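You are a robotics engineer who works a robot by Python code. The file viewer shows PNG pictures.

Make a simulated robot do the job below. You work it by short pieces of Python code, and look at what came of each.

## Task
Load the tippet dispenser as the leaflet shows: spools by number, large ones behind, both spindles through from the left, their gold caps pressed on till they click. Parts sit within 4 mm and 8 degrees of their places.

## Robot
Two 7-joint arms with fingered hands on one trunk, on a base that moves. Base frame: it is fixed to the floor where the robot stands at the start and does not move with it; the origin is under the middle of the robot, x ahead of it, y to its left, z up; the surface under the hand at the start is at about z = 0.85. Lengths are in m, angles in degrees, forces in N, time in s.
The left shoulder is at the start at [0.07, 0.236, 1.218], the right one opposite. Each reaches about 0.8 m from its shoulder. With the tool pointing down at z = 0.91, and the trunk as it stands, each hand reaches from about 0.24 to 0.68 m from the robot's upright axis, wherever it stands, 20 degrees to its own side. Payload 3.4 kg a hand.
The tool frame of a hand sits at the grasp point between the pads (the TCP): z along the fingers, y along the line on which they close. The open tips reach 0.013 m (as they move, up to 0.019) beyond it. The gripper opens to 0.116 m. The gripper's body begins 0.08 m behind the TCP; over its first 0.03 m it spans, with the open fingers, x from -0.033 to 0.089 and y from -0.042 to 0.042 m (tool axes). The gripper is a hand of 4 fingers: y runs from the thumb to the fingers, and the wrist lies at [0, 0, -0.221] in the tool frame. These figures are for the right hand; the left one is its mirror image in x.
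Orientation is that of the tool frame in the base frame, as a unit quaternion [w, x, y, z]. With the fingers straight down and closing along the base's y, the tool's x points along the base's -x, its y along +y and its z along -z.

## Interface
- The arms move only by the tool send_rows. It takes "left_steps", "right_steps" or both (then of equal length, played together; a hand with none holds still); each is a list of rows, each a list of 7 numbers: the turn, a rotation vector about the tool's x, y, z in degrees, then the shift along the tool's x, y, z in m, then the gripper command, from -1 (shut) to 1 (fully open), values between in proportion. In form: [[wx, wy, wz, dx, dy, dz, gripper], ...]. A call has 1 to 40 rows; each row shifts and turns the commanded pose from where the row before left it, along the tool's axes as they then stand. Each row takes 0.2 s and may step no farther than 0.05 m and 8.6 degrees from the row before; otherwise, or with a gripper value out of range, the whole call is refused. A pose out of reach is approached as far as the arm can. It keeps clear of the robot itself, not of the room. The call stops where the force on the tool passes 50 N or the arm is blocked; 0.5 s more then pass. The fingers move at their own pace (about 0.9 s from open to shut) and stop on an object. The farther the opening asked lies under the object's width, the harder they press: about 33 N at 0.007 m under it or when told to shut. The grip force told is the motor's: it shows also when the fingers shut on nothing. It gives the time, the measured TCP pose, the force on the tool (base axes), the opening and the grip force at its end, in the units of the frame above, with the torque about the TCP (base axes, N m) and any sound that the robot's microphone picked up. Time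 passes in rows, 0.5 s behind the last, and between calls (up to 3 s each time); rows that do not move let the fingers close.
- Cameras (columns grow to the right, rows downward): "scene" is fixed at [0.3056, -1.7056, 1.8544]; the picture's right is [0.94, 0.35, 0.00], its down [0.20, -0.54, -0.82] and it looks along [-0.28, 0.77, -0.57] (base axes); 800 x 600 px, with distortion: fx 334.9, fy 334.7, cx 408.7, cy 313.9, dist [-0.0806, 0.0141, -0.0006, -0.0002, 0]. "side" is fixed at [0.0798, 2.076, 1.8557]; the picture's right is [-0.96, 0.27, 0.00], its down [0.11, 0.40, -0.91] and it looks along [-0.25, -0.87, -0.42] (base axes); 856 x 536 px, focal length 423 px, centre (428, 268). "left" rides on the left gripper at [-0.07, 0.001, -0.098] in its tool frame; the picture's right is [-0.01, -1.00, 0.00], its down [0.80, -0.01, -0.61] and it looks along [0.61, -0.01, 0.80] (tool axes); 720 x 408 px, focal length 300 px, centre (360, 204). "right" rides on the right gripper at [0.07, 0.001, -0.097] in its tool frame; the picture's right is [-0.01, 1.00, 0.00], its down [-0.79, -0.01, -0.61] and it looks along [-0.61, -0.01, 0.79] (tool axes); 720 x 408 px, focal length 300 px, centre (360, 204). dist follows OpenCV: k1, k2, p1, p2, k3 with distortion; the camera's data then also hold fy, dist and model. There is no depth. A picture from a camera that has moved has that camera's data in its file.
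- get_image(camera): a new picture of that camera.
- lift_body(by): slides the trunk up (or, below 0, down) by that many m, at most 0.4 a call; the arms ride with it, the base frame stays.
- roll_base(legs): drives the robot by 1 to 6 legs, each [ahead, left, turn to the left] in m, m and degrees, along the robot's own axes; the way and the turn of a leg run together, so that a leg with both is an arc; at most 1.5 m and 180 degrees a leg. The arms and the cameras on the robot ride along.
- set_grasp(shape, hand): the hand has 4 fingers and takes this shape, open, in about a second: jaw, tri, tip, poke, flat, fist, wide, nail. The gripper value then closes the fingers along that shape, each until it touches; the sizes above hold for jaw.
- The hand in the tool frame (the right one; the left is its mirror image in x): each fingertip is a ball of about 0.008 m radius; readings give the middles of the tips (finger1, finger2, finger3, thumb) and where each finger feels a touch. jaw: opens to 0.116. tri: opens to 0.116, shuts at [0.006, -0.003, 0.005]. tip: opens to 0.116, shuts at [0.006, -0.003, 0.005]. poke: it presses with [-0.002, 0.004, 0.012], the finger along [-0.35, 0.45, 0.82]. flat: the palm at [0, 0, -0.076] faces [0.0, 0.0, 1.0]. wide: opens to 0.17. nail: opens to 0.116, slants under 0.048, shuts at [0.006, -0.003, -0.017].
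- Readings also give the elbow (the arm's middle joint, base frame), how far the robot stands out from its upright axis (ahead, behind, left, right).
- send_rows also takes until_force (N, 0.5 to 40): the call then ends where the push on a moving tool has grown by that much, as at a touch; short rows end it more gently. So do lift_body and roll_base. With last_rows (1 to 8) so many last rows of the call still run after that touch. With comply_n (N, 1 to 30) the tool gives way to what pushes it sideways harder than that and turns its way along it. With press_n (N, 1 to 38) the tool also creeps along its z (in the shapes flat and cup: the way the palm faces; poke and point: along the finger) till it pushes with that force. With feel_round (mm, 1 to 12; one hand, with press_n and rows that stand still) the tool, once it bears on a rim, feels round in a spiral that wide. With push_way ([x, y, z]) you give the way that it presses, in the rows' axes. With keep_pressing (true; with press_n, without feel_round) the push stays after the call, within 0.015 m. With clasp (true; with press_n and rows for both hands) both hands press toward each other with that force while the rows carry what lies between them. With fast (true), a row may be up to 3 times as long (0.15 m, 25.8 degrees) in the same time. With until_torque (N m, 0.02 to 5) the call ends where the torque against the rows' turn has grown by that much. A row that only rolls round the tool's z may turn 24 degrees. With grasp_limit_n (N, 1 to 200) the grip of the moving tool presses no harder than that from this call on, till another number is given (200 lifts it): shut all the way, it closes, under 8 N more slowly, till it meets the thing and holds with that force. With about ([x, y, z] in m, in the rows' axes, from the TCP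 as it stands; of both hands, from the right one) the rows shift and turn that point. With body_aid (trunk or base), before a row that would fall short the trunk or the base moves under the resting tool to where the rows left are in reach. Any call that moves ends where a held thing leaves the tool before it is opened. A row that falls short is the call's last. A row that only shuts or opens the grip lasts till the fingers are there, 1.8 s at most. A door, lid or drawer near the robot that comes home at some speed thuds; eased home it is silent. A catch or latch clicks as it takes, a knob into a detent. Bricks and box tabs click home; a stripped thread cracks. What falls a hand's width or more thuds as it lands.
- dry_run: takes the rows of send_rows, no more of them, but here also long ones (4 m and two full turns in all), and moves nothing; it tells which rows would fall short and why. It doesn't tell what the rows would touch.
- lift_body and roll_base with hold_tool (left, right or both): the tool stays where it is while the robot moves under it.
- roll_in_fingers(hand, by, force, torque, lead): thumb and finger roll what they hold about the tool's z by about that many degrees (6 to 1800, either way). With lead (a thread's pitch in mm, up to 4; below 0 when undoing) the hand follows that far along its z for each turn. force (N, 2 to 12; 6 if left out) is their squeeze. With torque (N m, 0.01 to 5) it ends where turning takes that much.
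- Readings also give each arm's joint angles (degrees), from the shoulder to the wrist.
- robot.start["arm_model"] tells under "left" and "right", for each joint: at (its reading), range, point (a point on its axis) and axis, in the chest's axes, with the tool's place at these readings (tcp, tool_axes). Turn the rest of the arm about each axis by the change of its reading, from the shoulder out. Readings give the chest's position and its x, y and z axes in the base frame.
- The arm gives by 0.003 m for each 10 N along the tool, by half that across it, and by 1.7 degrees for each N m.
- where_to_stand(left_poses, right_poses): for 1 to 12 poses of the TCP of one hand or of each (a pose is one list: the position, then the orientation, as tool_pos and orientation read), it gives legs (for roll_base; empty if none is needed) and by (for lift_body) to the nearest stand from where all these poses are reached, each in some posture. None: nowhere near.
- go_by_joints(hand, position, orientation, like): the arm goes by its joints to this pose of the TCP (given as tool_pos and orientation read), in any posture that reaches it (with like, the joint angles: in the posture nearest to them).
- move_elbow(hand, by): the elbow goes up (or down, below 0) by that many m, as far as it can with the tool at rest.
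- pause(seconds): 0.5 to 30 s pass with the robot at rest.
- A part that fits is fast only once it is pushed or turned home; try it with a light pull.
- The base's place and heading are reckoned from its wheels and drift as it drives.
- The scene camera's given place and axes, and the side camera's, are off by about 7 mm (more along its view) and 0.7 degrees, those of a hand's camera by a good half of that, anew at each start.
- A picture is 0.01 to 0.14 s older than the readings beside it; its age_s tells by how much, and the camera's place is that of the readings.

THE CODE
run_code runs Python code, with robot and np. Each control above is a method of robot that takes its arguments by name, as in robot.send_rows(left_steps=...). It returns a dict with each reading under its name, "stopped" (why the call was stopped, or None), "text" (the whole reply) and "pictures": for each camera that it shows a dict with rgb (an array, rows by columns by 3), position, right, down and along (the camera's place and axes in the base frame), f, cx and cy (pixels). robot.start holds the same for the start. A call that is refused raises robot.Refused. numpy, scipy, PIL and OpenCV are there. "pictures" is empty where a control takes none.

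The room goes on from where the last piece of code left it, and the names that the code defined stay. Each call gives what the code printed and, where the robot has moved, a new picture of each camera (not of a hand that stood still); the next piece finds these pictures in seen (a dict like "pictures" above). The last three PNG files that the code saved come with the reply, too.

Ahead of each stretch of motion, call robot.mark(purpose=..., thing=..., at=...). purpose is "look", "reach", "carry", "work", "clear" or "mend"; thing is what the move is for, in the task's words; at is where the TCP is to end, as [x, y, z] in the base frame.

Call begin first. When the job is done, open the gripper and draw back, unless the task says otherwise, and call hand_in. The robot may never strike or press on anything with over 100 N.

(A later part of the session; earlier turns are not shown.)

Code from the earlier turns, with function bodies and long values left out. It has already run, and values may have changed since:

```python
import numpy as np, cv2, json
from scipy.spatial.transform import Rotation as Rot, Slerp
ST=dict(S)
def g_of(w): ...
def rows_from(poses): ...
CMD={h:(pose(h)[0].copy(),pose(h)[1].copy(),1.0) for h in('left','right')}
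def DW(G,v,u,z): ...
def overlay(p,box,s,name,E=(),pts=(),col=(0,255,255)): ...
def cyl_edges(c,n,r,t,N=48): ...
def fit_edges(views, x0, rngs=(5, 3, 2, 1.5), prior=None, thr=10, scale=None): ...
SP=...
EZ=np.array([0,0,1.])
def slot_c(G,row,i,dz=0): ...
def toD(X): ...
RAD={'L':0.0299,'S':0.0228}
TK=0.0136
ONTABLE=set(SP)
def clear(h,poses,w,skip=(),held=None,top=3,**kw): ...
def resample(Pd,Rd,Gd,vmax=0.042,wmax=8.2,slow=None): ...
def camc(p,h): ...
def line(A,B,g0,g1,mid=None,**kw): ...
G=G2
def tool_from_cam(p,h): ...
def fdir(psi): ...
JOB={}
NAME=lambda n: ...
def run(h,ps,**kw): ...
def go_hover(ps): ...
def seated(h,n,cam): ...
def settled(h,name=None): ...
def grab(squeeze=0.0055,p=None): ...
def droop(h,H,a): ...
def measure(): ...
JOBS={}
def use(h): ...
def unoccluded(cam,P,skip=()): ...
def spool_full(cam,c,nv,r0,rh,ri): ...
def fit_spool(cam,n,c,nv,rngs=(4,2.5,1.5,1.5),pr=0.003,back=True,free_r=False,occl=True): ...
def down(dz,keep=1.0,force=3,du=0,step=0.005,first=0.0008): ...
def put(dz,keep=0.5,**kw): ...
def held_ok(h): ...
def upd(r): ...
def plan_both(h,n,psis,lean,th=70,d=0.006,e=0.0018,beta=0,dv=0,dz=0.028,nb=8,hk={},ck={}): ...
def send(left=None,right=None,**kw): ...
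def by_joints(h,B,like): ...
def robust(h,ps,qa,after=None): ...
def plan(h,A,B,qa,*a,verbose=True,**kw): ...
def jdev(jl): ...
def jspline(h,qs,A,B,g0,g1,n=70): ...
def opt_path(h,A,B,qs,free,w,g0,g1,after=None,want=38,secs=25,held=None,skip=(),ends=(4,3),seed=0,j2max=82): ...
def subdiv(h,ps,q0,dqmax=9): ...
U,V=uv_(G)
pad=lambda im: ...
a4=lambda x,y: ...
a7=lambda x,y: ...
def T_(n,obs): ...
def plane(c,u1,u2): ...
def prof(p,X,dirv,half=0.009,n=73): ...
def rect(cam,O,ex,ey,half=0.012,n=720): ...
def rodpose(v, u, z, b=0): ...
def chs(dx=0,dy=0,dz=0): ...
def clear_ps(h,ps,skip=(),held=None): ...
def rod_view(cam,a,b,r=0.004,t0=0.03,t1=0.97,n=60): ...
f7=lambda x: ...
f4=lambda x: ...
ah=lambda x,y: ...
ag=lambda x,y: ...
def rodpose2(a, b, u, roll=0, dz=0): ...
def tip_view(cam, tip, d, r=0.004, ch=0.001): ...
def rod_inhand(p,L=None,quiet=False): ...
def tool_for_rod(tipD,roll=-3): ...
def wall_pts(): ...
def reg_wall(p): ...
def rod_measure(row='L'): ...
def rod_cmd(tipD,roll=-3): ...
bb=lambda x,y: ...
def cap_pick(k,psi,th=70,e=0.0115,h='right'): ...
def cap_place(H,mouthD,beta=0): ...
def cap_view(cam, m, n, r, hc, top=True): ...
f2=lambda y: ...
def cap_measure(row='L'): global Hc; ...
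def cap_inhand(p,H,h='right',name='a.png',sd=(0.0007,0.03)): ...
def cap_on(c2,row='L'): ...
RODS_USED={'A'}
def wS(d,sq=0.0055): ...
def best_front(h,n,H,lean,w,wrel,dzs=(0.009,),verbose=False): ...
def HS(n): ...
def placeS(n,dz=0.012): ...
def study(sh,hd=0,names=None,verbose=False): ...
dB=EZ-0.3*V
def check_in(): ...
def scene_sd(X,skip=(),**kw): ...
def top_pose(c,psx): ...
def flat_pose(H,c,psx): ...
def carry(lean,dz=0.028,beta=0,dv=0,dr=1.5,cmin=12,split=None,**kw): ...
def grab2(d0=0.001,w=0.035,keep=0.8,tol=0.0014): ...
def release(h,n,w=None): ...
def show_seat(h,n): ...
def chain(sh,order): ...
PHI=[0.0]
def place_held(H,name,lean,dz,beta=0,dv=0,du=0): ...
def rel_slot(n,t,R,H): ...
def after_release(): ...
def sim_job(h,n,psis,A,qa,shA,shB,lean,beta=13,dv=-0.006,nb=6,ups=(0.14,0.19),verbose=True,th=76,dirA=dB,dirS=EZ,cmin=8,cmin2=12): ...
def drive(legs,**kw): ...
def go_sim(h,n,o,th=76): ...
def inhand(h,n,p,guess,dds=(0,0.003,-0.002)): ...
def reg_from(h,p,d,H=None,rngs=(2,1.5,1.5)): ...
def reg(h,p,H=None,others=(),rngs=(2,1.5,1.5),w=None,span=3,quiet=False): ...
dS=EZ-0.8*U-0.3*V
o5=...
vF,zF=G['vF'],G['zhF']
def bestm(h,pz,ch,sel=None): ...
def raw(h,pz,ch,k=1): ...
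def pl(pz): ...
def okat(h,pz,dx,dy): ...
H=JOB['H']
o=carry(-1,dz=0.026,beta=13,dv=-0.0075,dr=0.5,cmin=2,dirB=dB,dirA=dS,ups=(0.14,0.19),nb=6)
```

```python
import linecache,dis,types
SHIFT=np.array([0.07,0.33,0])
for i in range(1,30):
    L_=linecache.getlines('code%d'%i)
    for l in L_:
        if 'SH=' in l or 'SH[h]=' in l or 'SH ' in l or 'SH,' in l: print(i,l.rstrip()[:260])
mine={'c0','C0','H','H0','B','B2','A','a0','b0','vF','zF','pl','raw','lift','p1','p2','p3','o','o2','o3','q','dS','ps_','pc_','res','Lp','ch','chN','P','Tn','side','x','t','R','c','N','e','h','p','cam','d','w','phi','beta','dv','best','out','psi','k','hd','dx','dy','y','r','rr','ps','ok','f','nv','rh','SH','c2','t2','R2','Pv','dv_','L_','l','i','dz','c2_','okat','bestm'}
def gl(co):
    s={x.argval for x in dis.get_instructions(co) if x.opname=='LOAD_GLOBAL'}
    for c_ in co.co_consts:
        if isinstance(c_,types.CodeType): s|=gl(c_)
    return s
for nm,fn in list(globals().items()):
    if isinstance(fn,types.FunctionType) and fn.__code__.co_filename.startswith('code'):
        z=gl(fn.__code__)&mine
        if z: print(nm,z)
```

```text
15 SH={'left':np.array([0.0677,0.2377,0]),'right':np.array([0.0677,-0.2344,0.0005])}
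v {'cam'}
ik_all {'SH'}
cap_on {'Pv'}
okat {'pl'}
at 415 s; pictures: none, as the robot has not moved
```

```python
SH={'left':np.array([0.0677,0.2377,0]),'right':np.array([0.0677,-0.2344,0.0005])}
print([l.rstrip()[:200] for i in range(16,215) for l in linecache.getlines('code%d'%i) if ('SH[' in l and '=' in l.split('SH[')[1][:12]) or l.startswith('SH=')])
PHI[0]=9
for beta,dv in ((12,-0.0042),(13,-0.0047),(14,-0.005),(15,-0.0053),(16,-0.0055)):
    B=place_held(H,'S5',-1,0.011,beta,dv); print(beta,dv,clear('right',[B],0.036,('S5',),top=2),clear('right',[B],0.057,('S5',),top=2))
o=carry(-1,dz=0.027,beta=14,dv=-0.007,dr=0.5,cmin=2,dirB=dB,dirA=dS,ups=(0.14,0.19),nb=6)
print(o, ST['right_joint angles'])
```

```text
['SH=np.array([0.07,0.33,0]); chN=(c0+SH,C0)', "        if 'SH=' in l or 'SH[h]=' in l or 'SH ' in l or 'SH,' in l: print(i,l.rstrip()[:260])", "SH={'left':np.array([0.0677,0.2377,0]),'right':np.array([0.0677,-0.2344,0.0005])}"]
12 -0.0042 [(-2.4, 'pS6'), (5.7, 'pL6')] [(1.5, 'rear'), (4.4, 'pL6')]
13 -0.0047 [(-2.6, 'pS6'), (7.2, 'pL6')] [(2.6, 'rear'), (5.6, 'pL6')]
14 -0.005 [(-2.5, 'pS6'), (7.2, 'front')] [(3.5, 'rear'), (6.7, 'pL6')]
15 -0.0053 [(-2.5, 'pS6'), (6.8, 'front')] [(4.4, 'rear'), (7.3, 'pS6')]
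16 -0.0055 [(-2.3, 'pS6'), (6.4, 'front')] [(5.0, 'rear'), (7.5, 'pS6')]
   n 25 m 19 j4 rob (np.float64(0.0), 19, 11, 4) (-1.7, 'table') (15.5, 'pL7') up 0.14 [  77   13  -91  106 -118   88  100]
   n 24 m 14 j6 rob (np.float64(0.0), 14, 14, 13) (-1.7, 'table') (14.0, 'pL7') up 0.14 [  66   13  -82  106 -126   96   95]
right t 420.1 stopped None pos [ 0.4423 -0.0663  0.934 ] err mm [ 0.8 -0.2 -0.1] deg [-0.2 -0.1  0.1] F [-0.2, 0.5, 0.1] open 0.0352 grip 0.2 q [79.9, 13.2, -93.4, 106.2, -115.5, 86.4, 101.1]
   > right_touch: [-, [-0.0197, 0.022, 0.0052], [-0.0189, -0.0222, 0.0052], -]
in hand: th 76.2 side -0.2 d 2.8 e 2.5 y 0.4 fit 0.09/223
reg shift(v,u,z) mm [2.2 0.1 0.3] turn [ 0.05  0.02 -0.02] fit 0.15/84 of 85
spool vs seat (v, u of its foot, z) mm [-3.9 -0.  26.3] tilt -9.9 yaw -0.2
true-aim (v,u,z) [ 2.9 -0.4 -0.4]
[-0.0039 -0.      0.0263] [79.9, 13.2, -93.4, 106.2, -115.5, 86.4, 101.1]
at 420 s; pictures: scene, right, side, a.png
```

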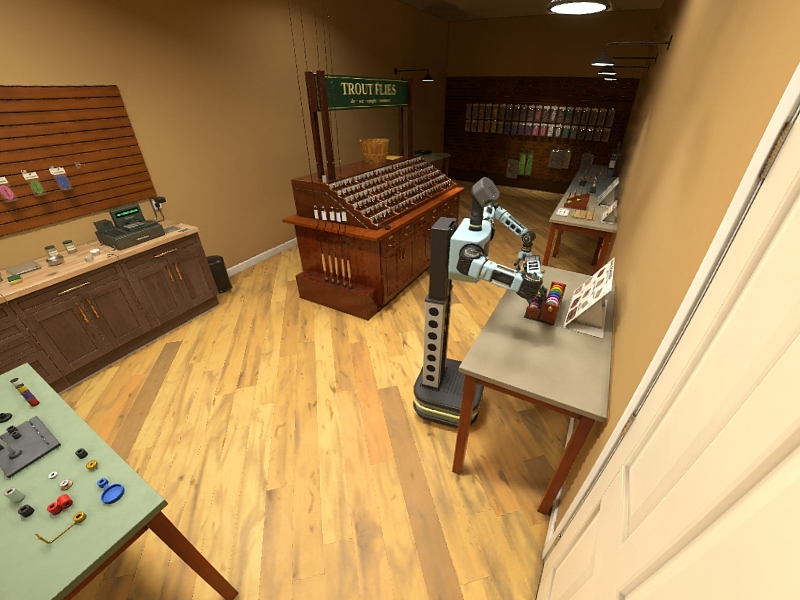

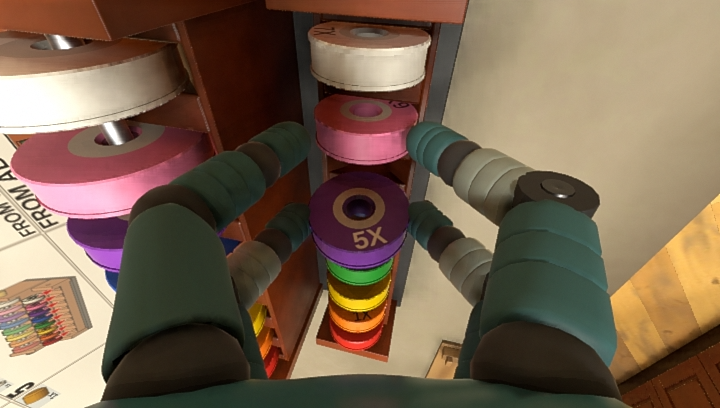

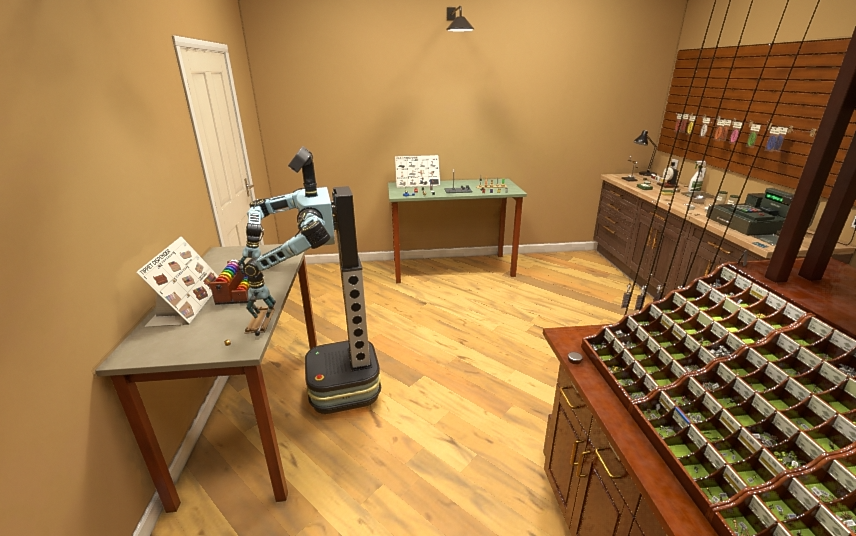

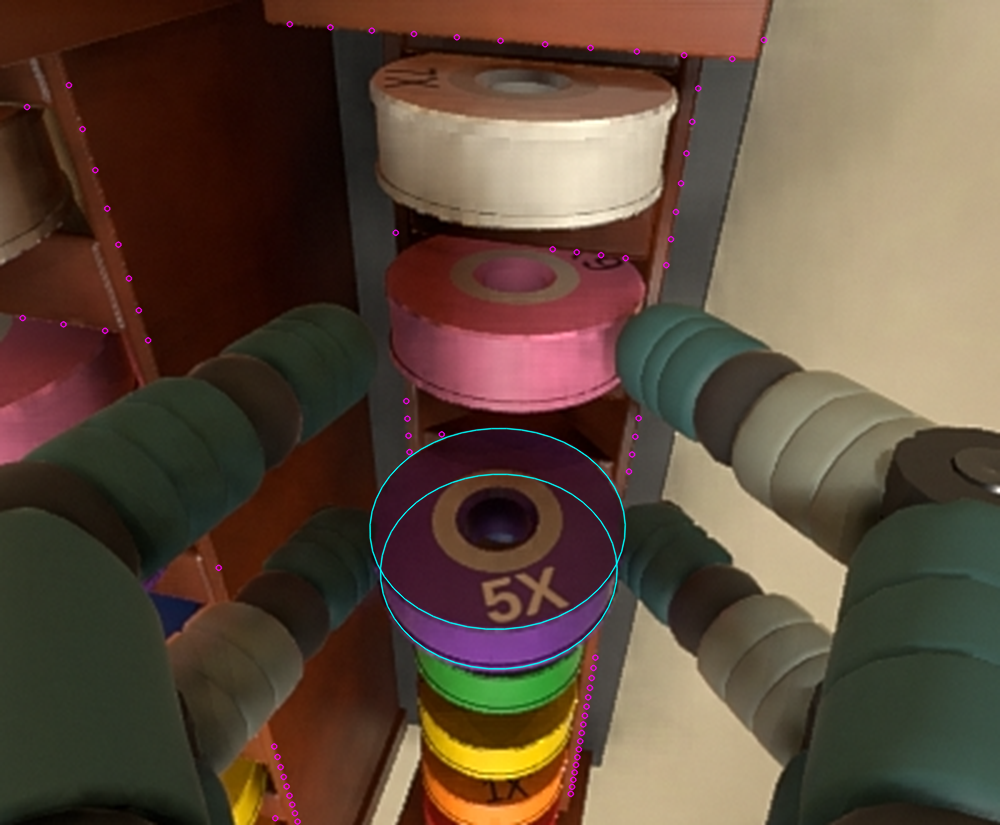

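```python
JOB.update(beta=14.5,dv=-0.0048)
r=down(0.0108,keep=0.8,force=4,step=0.004); o,sl=check_in(); print(r['stopped'])
```

```text
clear [(-4.5, 'pS6'), (8.0, 'front'), (10.0, 'pS7')] shift [ -0.8  -0.5 -16. ]
right t 421.7 stopped None pos [ 0.4421 -0.0668  0.9193] err mm [ 1.5 -0.3  1.2] deg [-0.5  0.1  0.3] F [0.3, 0.2, 0.0] open 0.0379 grip 0.2 q [78.4, 13.5, -94.8, 106.2, -117.7, 84.6, 101.5]
   > right_touch: [[0.0174, 0.0183, 0.0068], [-0.0194, 0.0219, 0.0049], [-0.0192, -0.0215, 0.0051], [0.0172, -0.0208, 0.0062]]
reg shift(v,u,z) mm [ 2.3  0.2 -0.5] turn [ 0.12  0.01 -0.1 ] fit 0.15/66 of 68
spool vs seat (v, u of its foot, z) mm [-4.8 -0.1 11.5] tilt -9.3 yaw -0.2
slip in fingers (v,u,z) mm [-0.2  0.  -0. ] 0.17 111
None
at 422 s; pictures: scene, right, side, a.png
```

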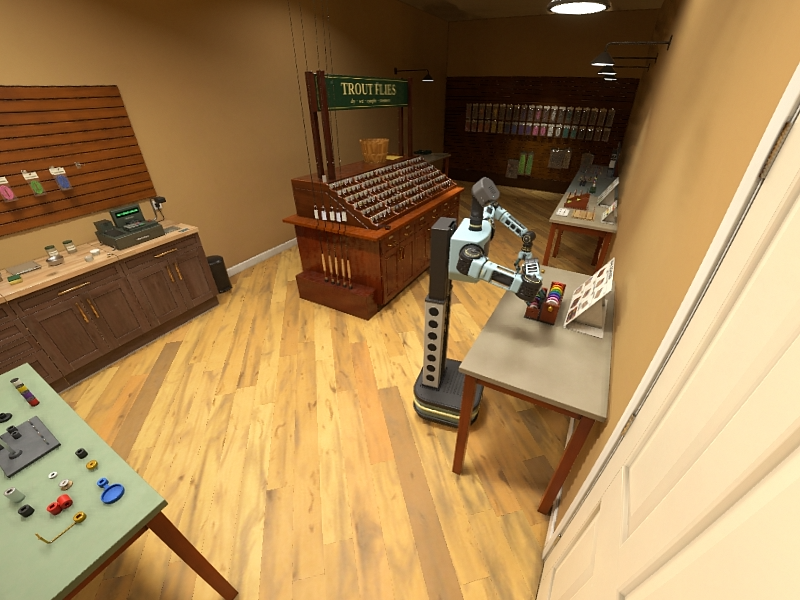

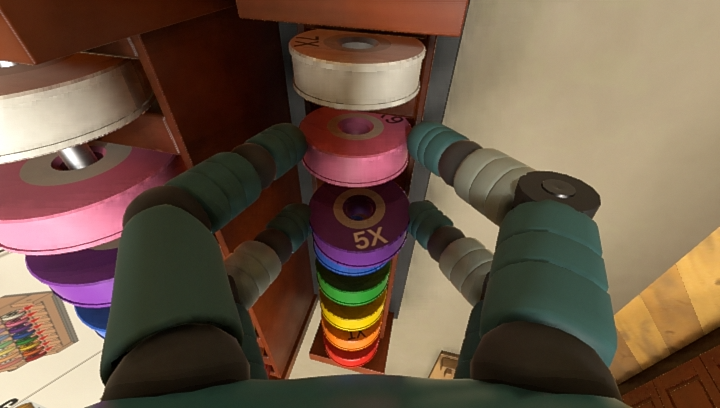

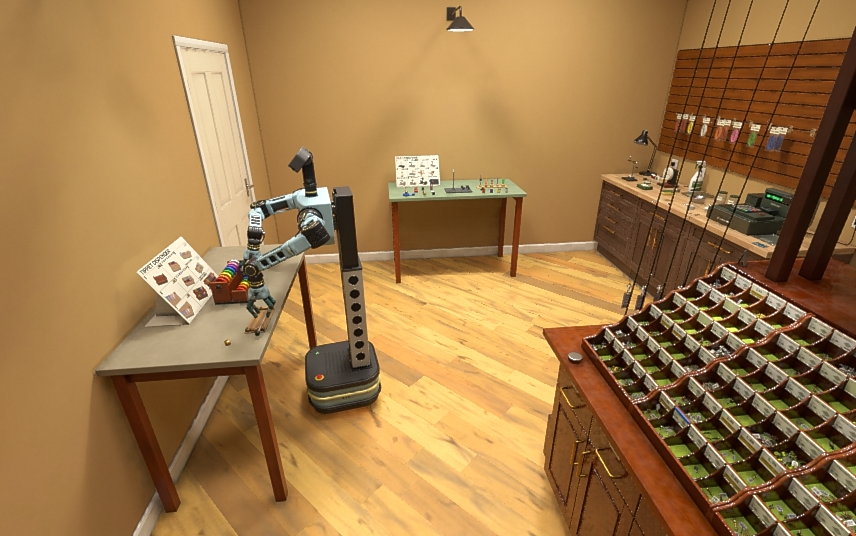

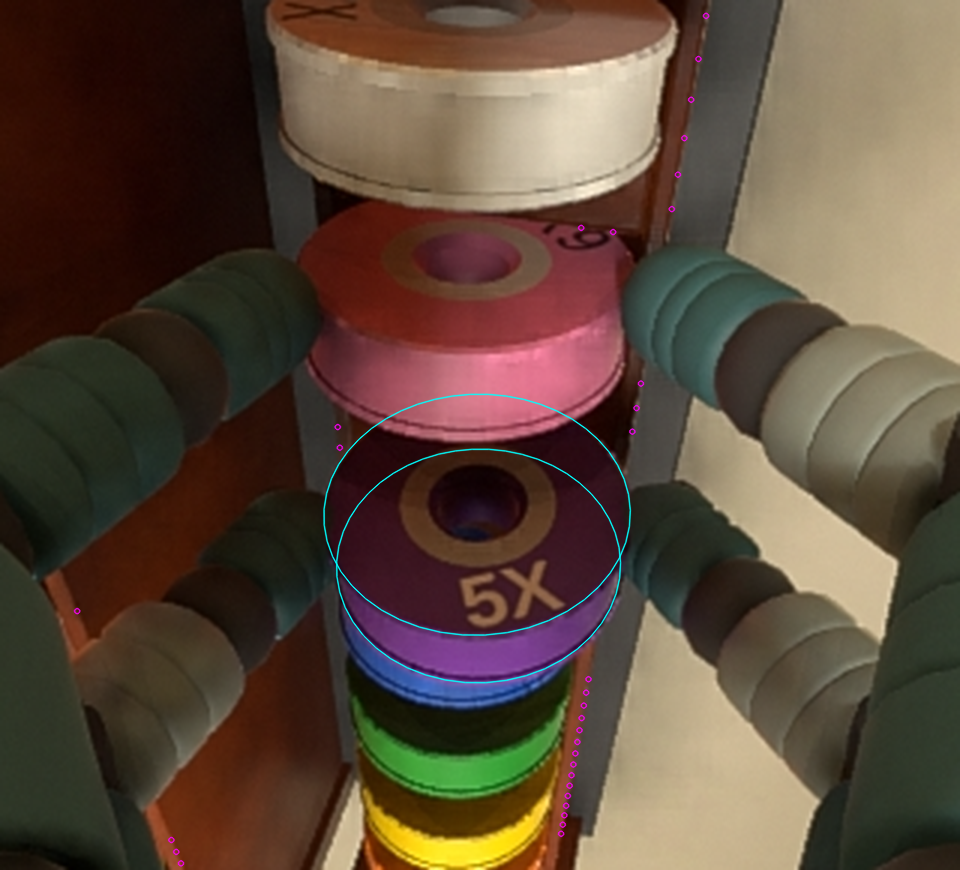

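```python
release('right','S5',0.057); show_seat('right','S5')
```

```text
right t 422.9 stopped None pos [ 0.4425 -0.0672  0.919 ] err mm [ 1.9 -0.7  0.9] deg [-0.3  0.1  0.3] F [0.3, 0.4, -0.1] open 0.054 grip 0.0 q [78.4, 13.7, -94.8, 106.2, -117.8, 84.5, 101.5]
   > right_touch: [-, [-0.019, 0.0222, 0.0038], [-0.0191, -0.0225, 0.0028], -]
waited [[0.0193, 0.0359, 0.0051], [-0.0187, 0.0359, 0.0046], [-0.0192, -0.0358, 0.0037], [0.0188, -0.0376, 0.0045]] None
at 424 s; pictures: scene, right, side, b.png
```

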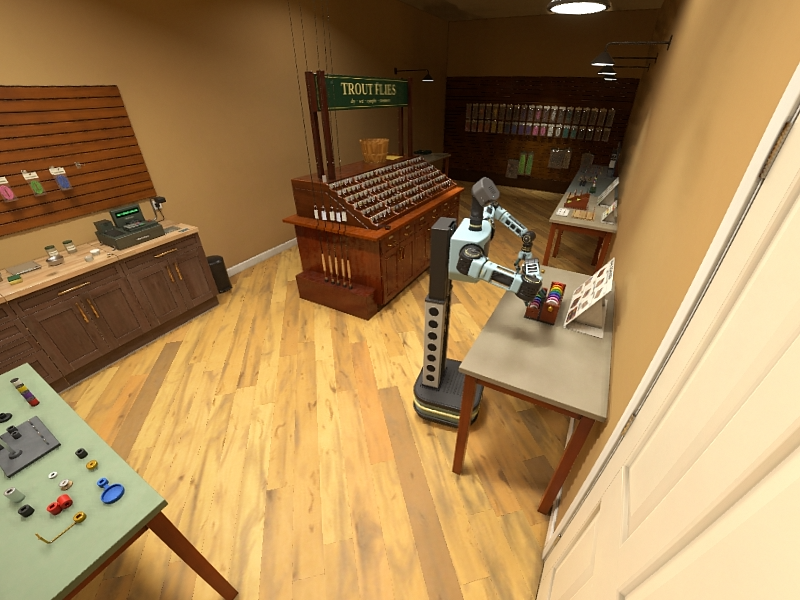

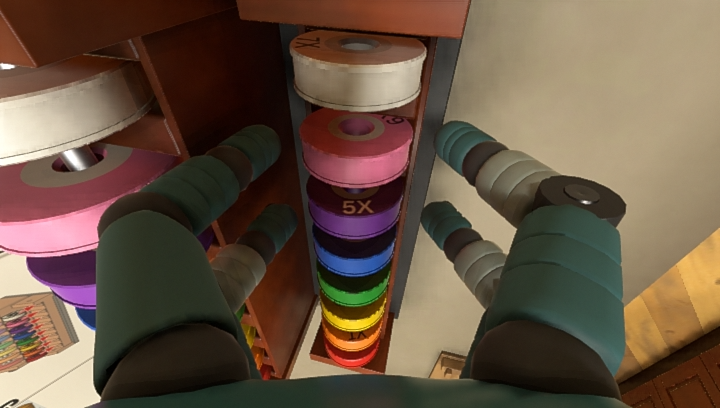

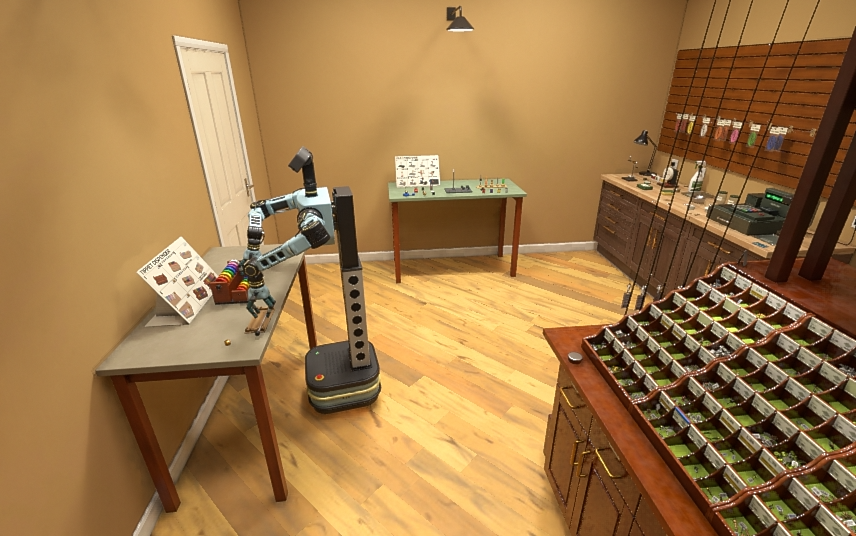

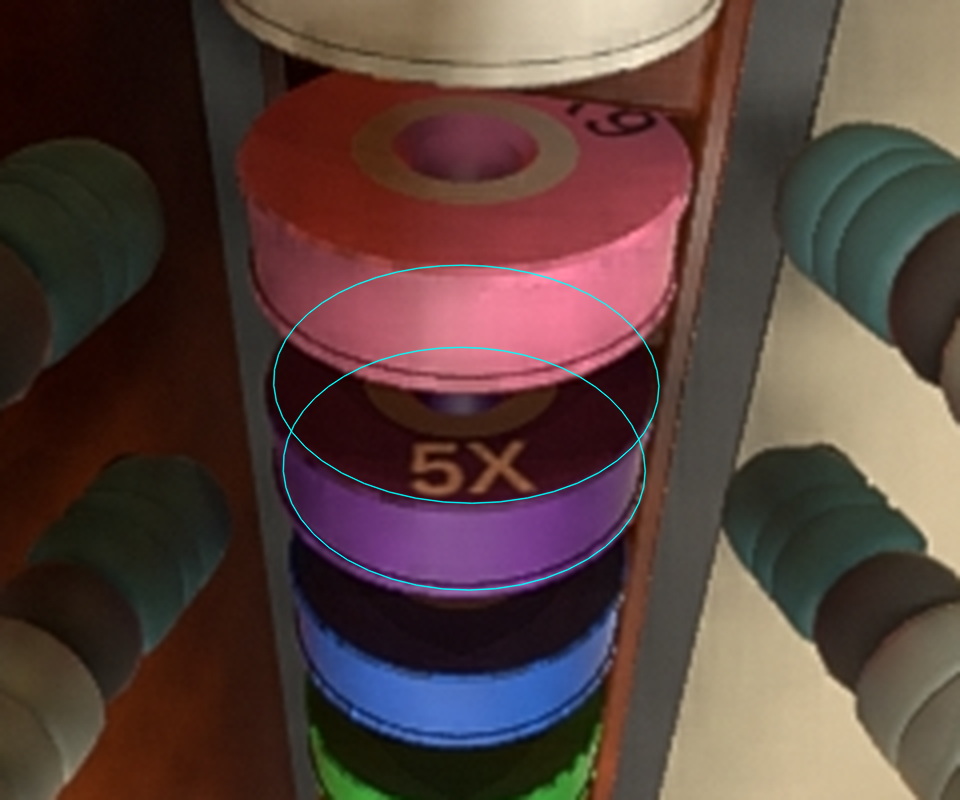

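```python
def seat_fit(c2,n,sgn=-1,starts=((0,0),(0.003,8),(-0.002,-6)),show=True):
    k=int(n[1]); best=None
    for du,tl in starts:
        c=slot_c(G,n[0],k,-0.001)+U*du; a=np.radians(tl); nv=sgn*(U*np.cos(a)-EZ*np.sin(a))
        cc,m,rh,e,N=fit_spool(c2,n,c,nv,rngs=(3,2,1.5,1.5),occl=True); sc=N*(1-e)
        if best is None or sc>best[0]: best=(sc,cc,m,e,N)
    _,cc,m,e,N=best; m=m*np.sign(m@U)
    print(n,'off (v,u,z) mm',np.round((toD(cc)-toD(slot_c(G,n[0],k)))*1e3,1),'lean(top to left) %.1f yaw %.1f fit %.2f/%d'%(np.degrees(-m[2]),np.degrees(m@V),e,N)); return cc,m
p=settled('right','rel'); c2,t2,R2,Pv=reg('right',p); E=[]
for n in ('S7','S6','S5','S4'):
    cc,m=seat_fit(c2,n); E+=cyl_edges(cc,m,RAD['S'],TK)
overlay(c2,(260,10,460,290),4,'a.png',E,Pv)
```

```text
reg shift(v,u,z) mm [ 2.3  0.1 -0.5] turn [ 0.08 -0.01 -0.1 ] fit 0.17/83 of 85
S7 off (v,u,z) mm [ 0.1 -0.7  1.1] lean(top to left) -0.2 yaw -0.0 fit 0.22/129
S6 off (v,u,z) mm [ 0.2 -0.1  1.2] lean(top to left) -0.6 yaw -0.5 fit 0.15/173
S5 off (v,u,z) mm [ 0.3 -0.1  0.9] lean(top to left) -2.1 yaw -0.1 fit 0.09/81
S4 off (v,u,z) mm [ 0.6  1.  -0.8] lean(top to left) -3.4 yaw 0.2 fit 0.12/51
at 424 s; pictures: a.png
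```

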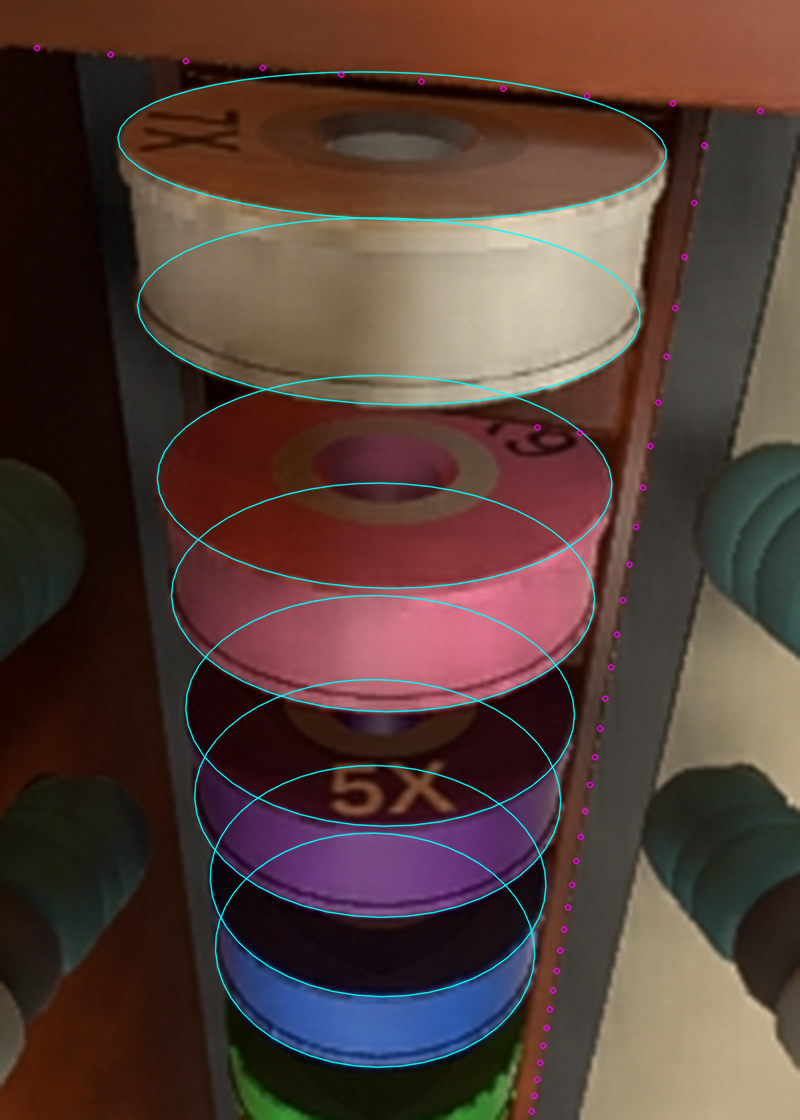

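```python
p=settled('left','rodhov'); cam=camc(p,'left'); t,R=tool_from_cam(p,'left'); print('true-aim',np.round((toD(t)-toD(CMD['left'][0]))*1e3,1))
def vr(x): return rod_view(cam,DW(G,x[0],0.156,x[2]),DW(G,x[1],0.395,x[3]),n=90)
x,e,N,_=fit_edges([vr],[-0.2385,-0.2387,0.869,0.869],rngs=(3,2,1.5),thr=4,prior=lambda y:[(y[2]-0.869)/0.0003,(y[3]-0.869)/0.0003]); print(x,e,N); xr=x
a_=DW(G,x[0],0.153,x[2]); d_=a_-DW(G,x[1],0.395,x[3]); d_/=np.linalg.norm(d_)
overlay(cam,(300,0,420,360),3,'a.png',[],vr(x)[1][::3])
overlay(cam,(325,270,395,355),12,'b.png',[],np.vstack([vr(x)[1][::3],tip_view(cam,a_,d_)[1][::2]]))
```

```text
true-aim [ 1.3  0.4 -1.9]
[-0.2383 -0.238   0.869   0.869 ] 0.19216060729832277 164
at 424 s; pictures: a.png, b.png
```

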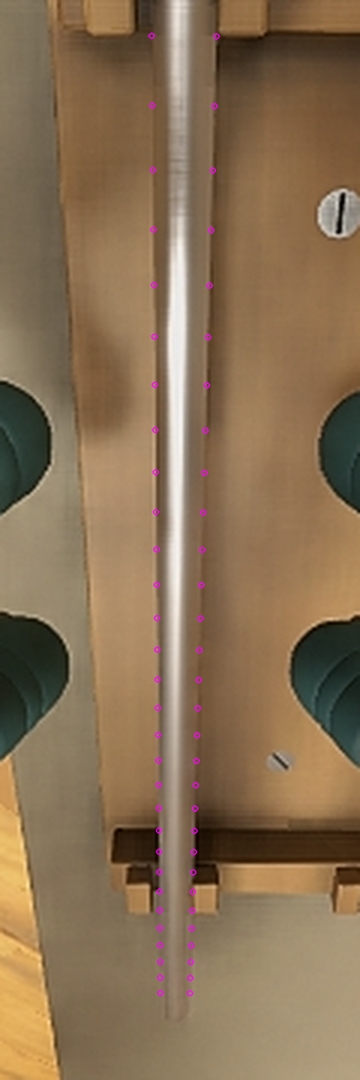

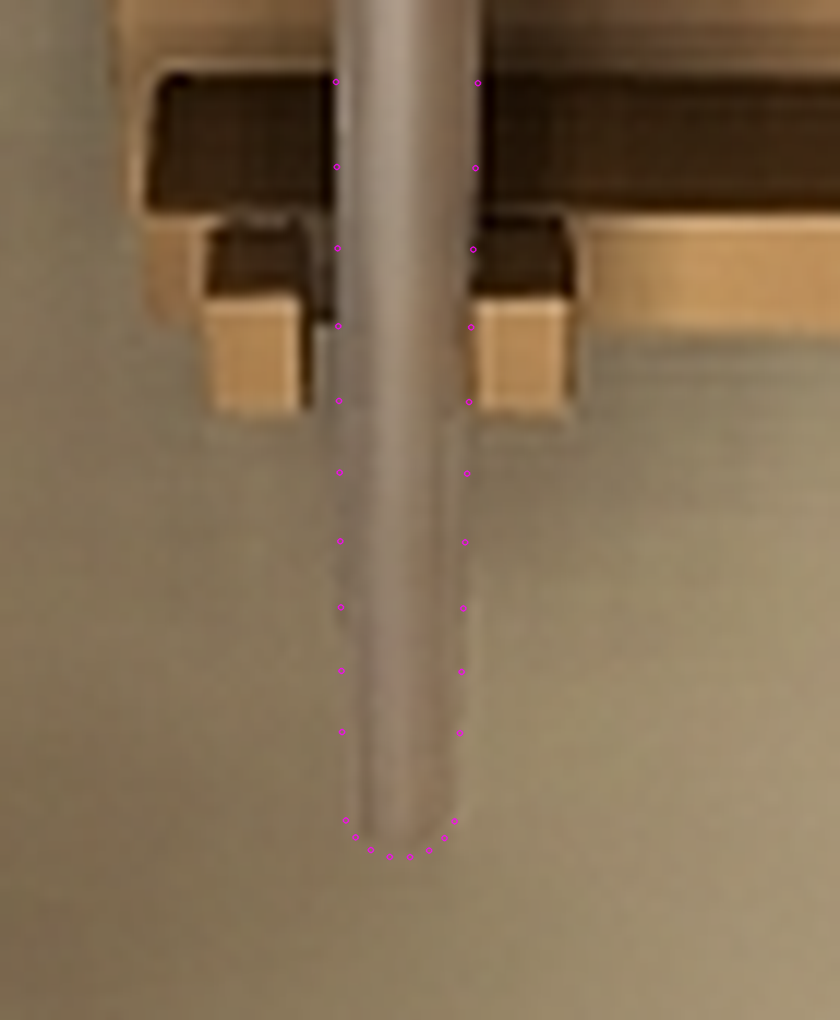

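```python
err=t-CMD['left'][0]; ra,rb=(xr[0],0.156,0.869),(xr[1],0.395,0.869)
B=rodpose2(ra,rb,0.323,0); B=(B[0]-0.6*err,B[1]); g=CMD['left'][2]
ps=line(CMD['left'],B,g,g_of(0.020),mid=B[0]+[0,0,0.015]); print(len(ps),clear('left',ps,0.034,skip=('rodB',)))
robot.mark(purpose='reach',thing='front spindle',at=B[0].tolist()); r=run('left',ps)
p=settled('left','rodx'); cam=camc(p,'left'); t,R=tool_from_cam(p,'left'); print('true-aim',np.round((toD(t)-toD(CMD['left'][0]))*1e3,1),toD(t+R@[0,0,0.005]))
def vr(x): return rod_view(cam,DW(G,x[0],0.19,x[2]),DW(G,x[1],0.385,x[3]),n=90)
x,e,N,_=fit_edges([vr],[-0.2383,-0.238,0.869,0.869],rngs=(3,2,1.5),thr=4,prior=lambda y:[(y[2]-0.869)/0.001,(y[3]-0.869)/0.001]); print(x,e,N)
a_,b_=R.T@(DW(G,x[0],0.19,x[2])-t),R.T@(DW(G,x[1],0.385,x[3])-t)
for s in(0.019,-0.019): print('rod in tool at',s,np.round((a_+(b_-a_)*(s-a_[0])/(b_[0]-a_[0]))*1e3,1))
print(ST['left_fingertips']); d_=-U; a_=DW(G,x[0],0.153,0.869)
overlay(cam,(260,0,460,408),2.6,'a.png',[],vr(x)[1][::6]); overlay(cam,(330,330,390,390),14,'b.png',[],tip_view(cam,a_,d_)[1][::2])
```

```text
4 [(7.5, 'rack'), (11.5, 'table'), (126.1, 'capL')]
left t 424.8 stopped None pos [0.3592 0.3401 0.8727] err mm [ 0.9  1.5 -2.4] deg [-0.1 -0.2 -0.2] F [0.4, 0.0, 0.0] open 0.0186 grip 0.1 q [36.7, 101.8, -66.2, 118.0, -95.2, 59.8, 10.0]
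true-aim [ 1.5  0.3 -2.2] [-0.2373  0.3231  0.8679]
[-0.2385 -0.2383  0.8688  0.8676] 0.14602126361286305 177
rod in tool at 0.019 [19.   1.   4.9]
rod in tool at -0.019 [-19.    1.2   5. ]
[[-0.0184, 0.0168, 0.0047], [0.0199, 0.018, 0.006], [0.0185, -0.0175, 0.0055], [-0.0191, -0.0178, 0.0044]]
at 425 s; pictures: scene, left, side, a.png, b.png
```

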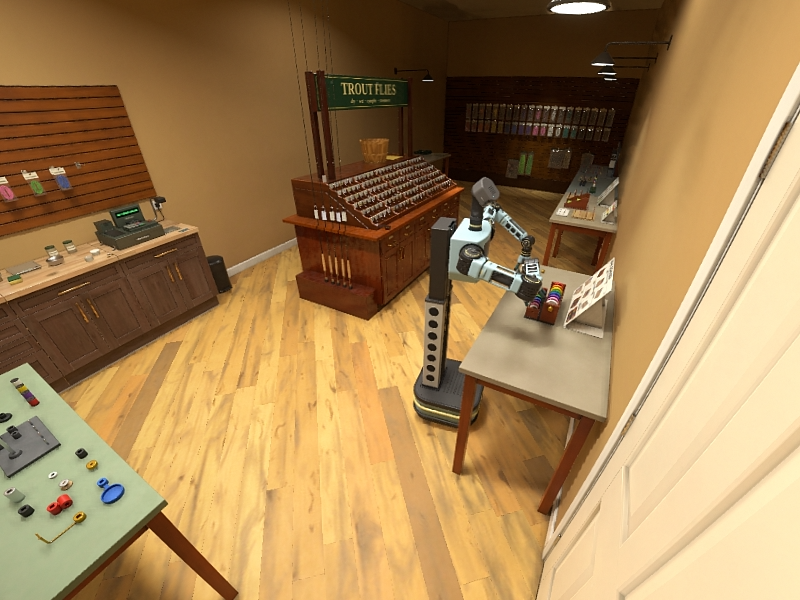

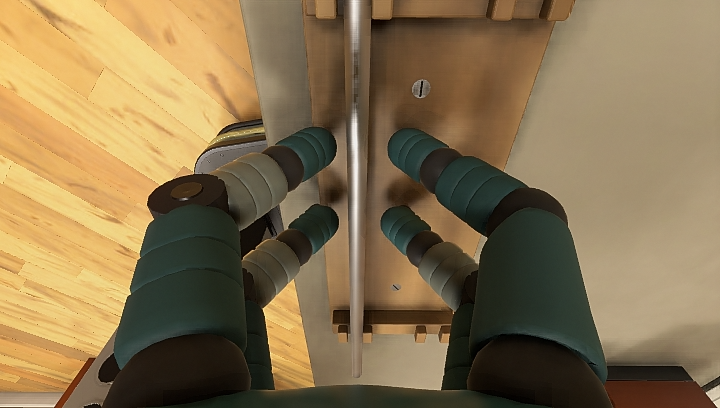

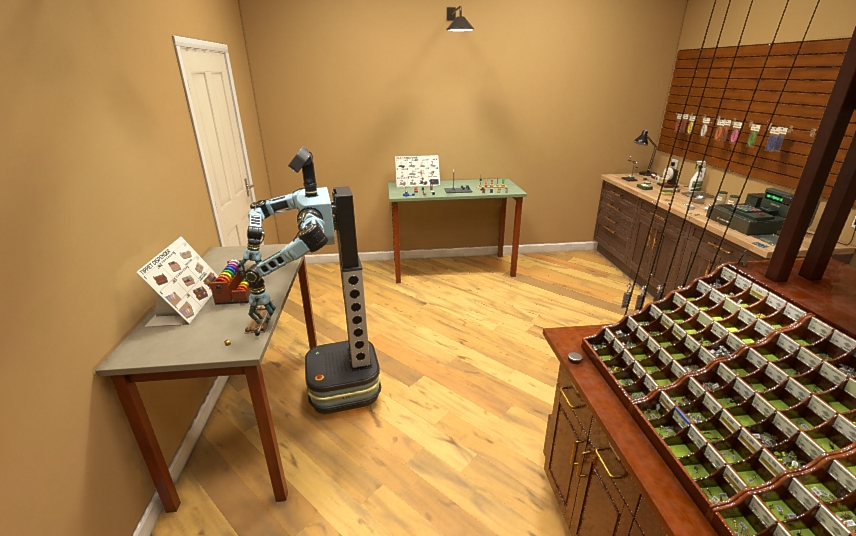

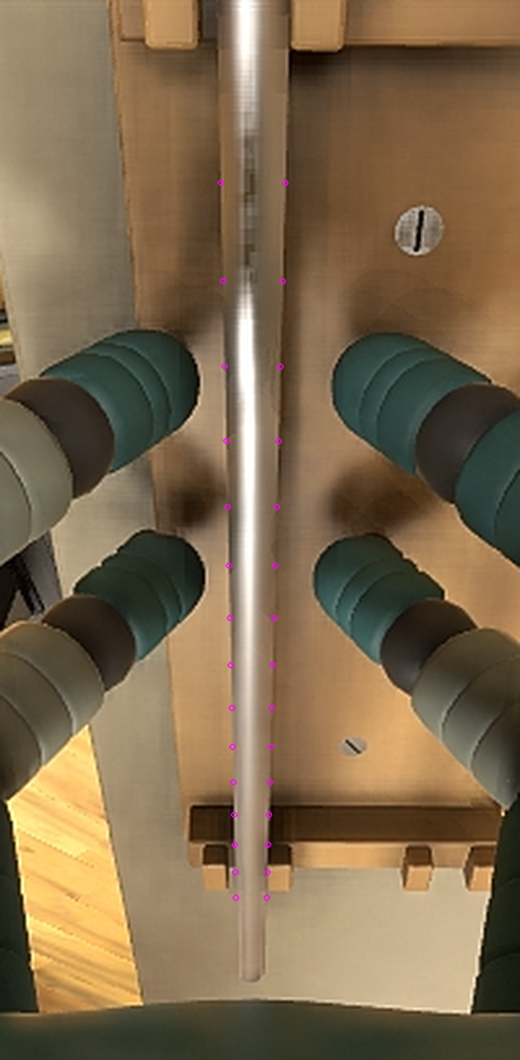

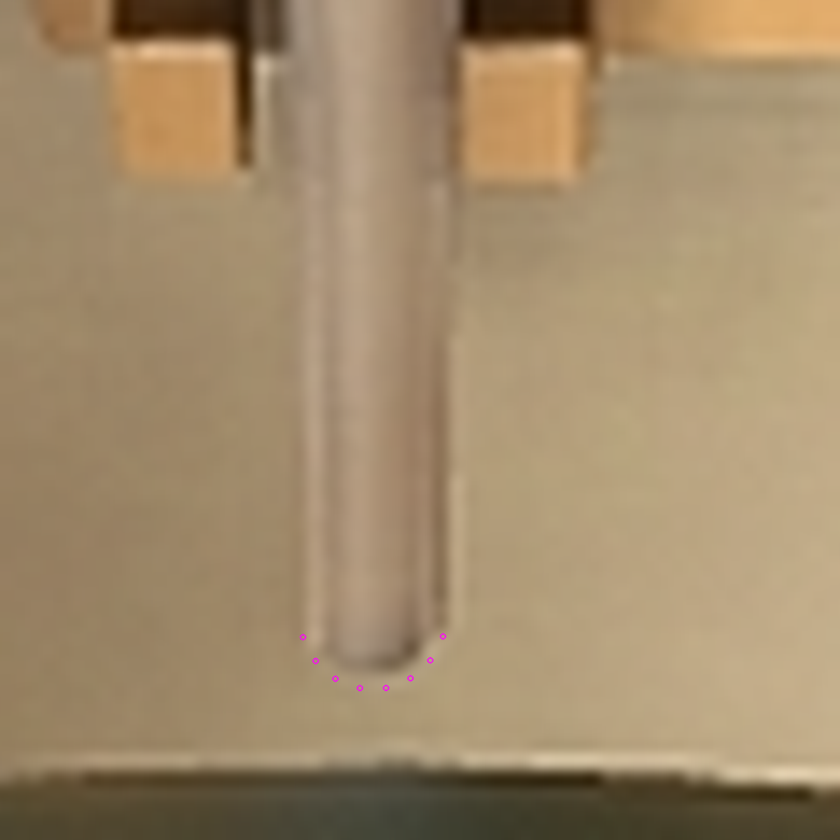

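```python
A_,B_=DW(G,x[0],0.19,0.869),DW(G,x[1],0.385,0.8685); d=(A_-B_)/np.linalg.norm(A_-B_)
y,e,N,_=fit_edges([lambda y:tip_view(cam,A_+d*y[0],d)],[0.035],rngs=(3,2,1.5),thr=5); tipW=A_+d*y[0]; print('tip',toD(tipW),e,N,'in tool',R.T@(tipW-t))
ROD={'tip':R.T@(tipW-t)-[0,0.0012,-0.0003],'d':R.T@d}
A=CMD['left']; P1=A[0]-V*0.0015+EZ*0.0004; robot.mark(purpose='reach',thing='front spindle',at=P1.tolist())
r=send(left=[A,(P1,A[1],g_of(0.015)),(P1,A[1],g_of(0.0045))]); print(ST['left_fingertips'],ST.get('left_mean force'))
p=settled('left','rodg'); cam=camc(p,'left'); t,R=tool_from_cam(p,'left'); Pv=rod_inhand(p)
overlay(cam,(260,0,460,408),2.6,'a.png',[],Pv)
```

```text
tip [-0.2385  0.155   0.8691] 0.19707904802656295 15 in tool [0.1681 0.0004 0.0042]
left t 426.4 stopped None pos [0.3569 0.3391 0.8741] err mm [ 0.1  0.2 -1.4] deg [-0.1 -0.2 -0.2] F [-0.1, -0.2, -1.0] open 0.0078 grip 14.4 q [36.7, 102.1, -66.3, 118.3, -95.2, 59.6, 10.0]
   > left_touch: [[-0.0191, 0.0034, 0.0039], [0.0191, 0.0046, 0.0019], [0.019, -0.0044, 0.0038], [-0.0193, -0.0038, 0.0031]]
[[-0.0198, 0.0087, 0.0037], [0.0194, 0.0094, 0.0026], [0.0189, -0.0081, 0.004], [-0.019, -0.0093, 0.003]] [0.29, 0.03, -0.16]
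rod in hand: grip y,z [-0.2  3.2] tip [168.1  -0.4   2.9] fit 0.17/168 tip 0.16/15 px [357.6 380. ]
at 426 s; pictures: scene, left, side, a.png
```

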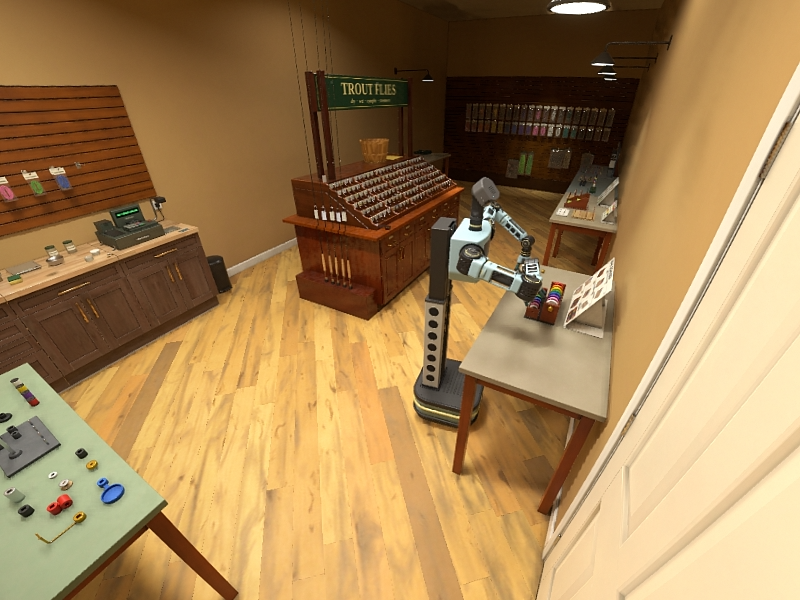

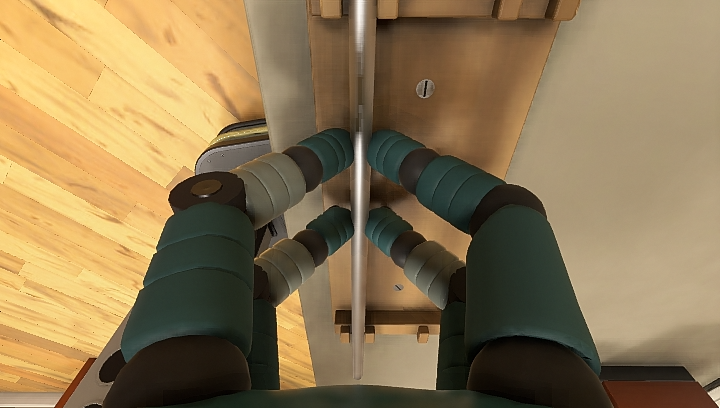

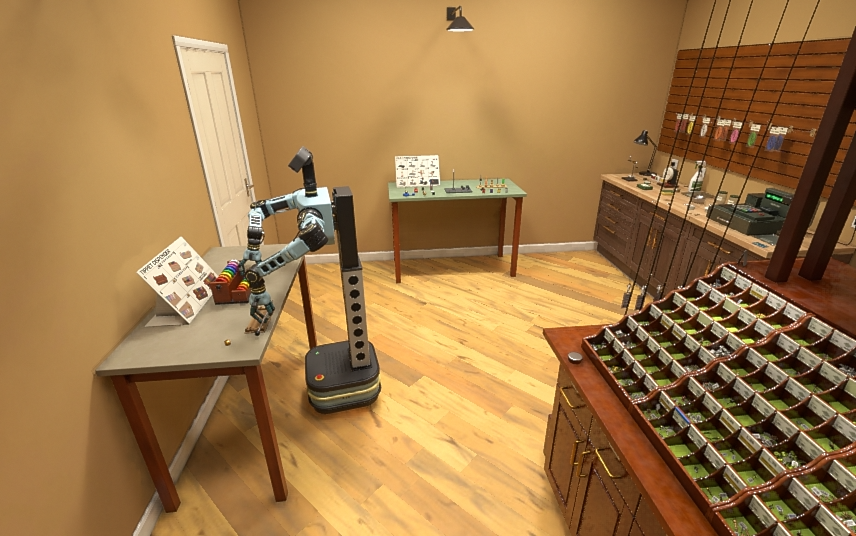

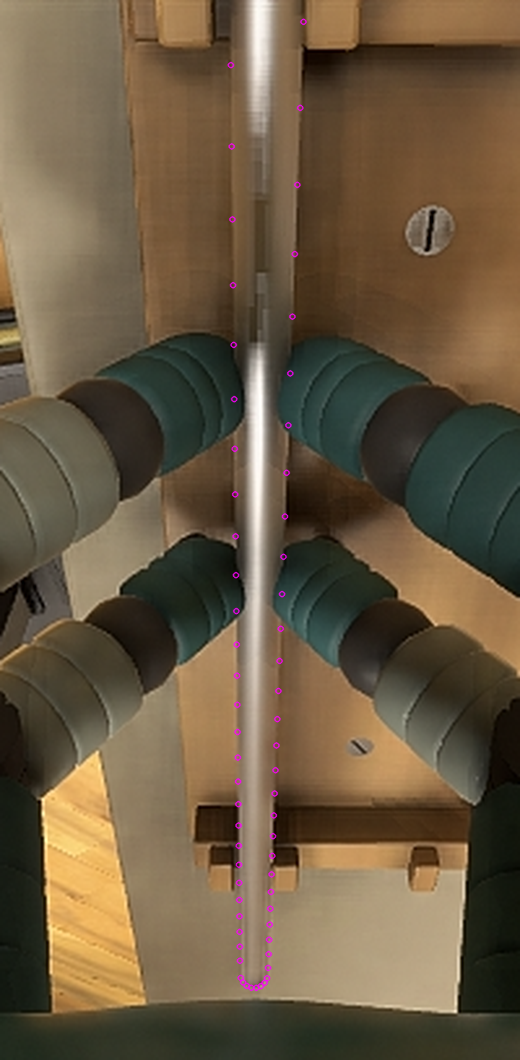

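```python
RODS_USED.add('B'); A=CMD['left']; B=tool_for_rod((vF,G['Lo']+0.011,zF),-3); g=A[2]
tt=np.linspace(0,1,100); P1=A[0]+EZ*0.06; P2=B[0]+U*0.02-V*0.05+EZ*0.004
Pd=((1-tt)**3)[:,None]*A[0]+(3*tt*(1-tt)**2)[:,None]*P1+(3*tt*tt*(1-tt))[:,None]*P2+(tt**3)[:,None]*B[0]
Rd=Slerp([0,1],Rot.from_matrix(np.array([A[1],B[1]])))(np.clip((tt-0.2)/0.7,0,1)).as_matrix()
ps=resample(Pd,Rd,np.full(100,g),vmax=0.022); print(len(ps)); print(np.round([toD(a+b@ROD['tip']) for a,b,_ in ps],3)); print(clear('left',ps[1:],0.008)); print(robot.dry_run(left_steps=rows_from(ps))['text'][:60])
```

```text
11
[[-0.24   0.155  0.873]
 [-0.238  0.155  0.886]
 [-0.225  0.155  0.901]
 [-0.205  0.156  0.908]
 [-0.184  0.156  0.911]
 [-0.163  0.156  0.91 ]
 [-0.142  0.155  0.908]
 [-0.121  0.152  0.905]
 [-0.101  0.149  0.903]
 [-0.088  0.145  0.901]
 [-0.082  0.143  0.901]]
[(21.1, 'rack'), (25.1, 'table'), (113.4, 'capL')]
every row is in reach
left fingertips at the last pose, as n
at 426 s; pictures: scene, side
```

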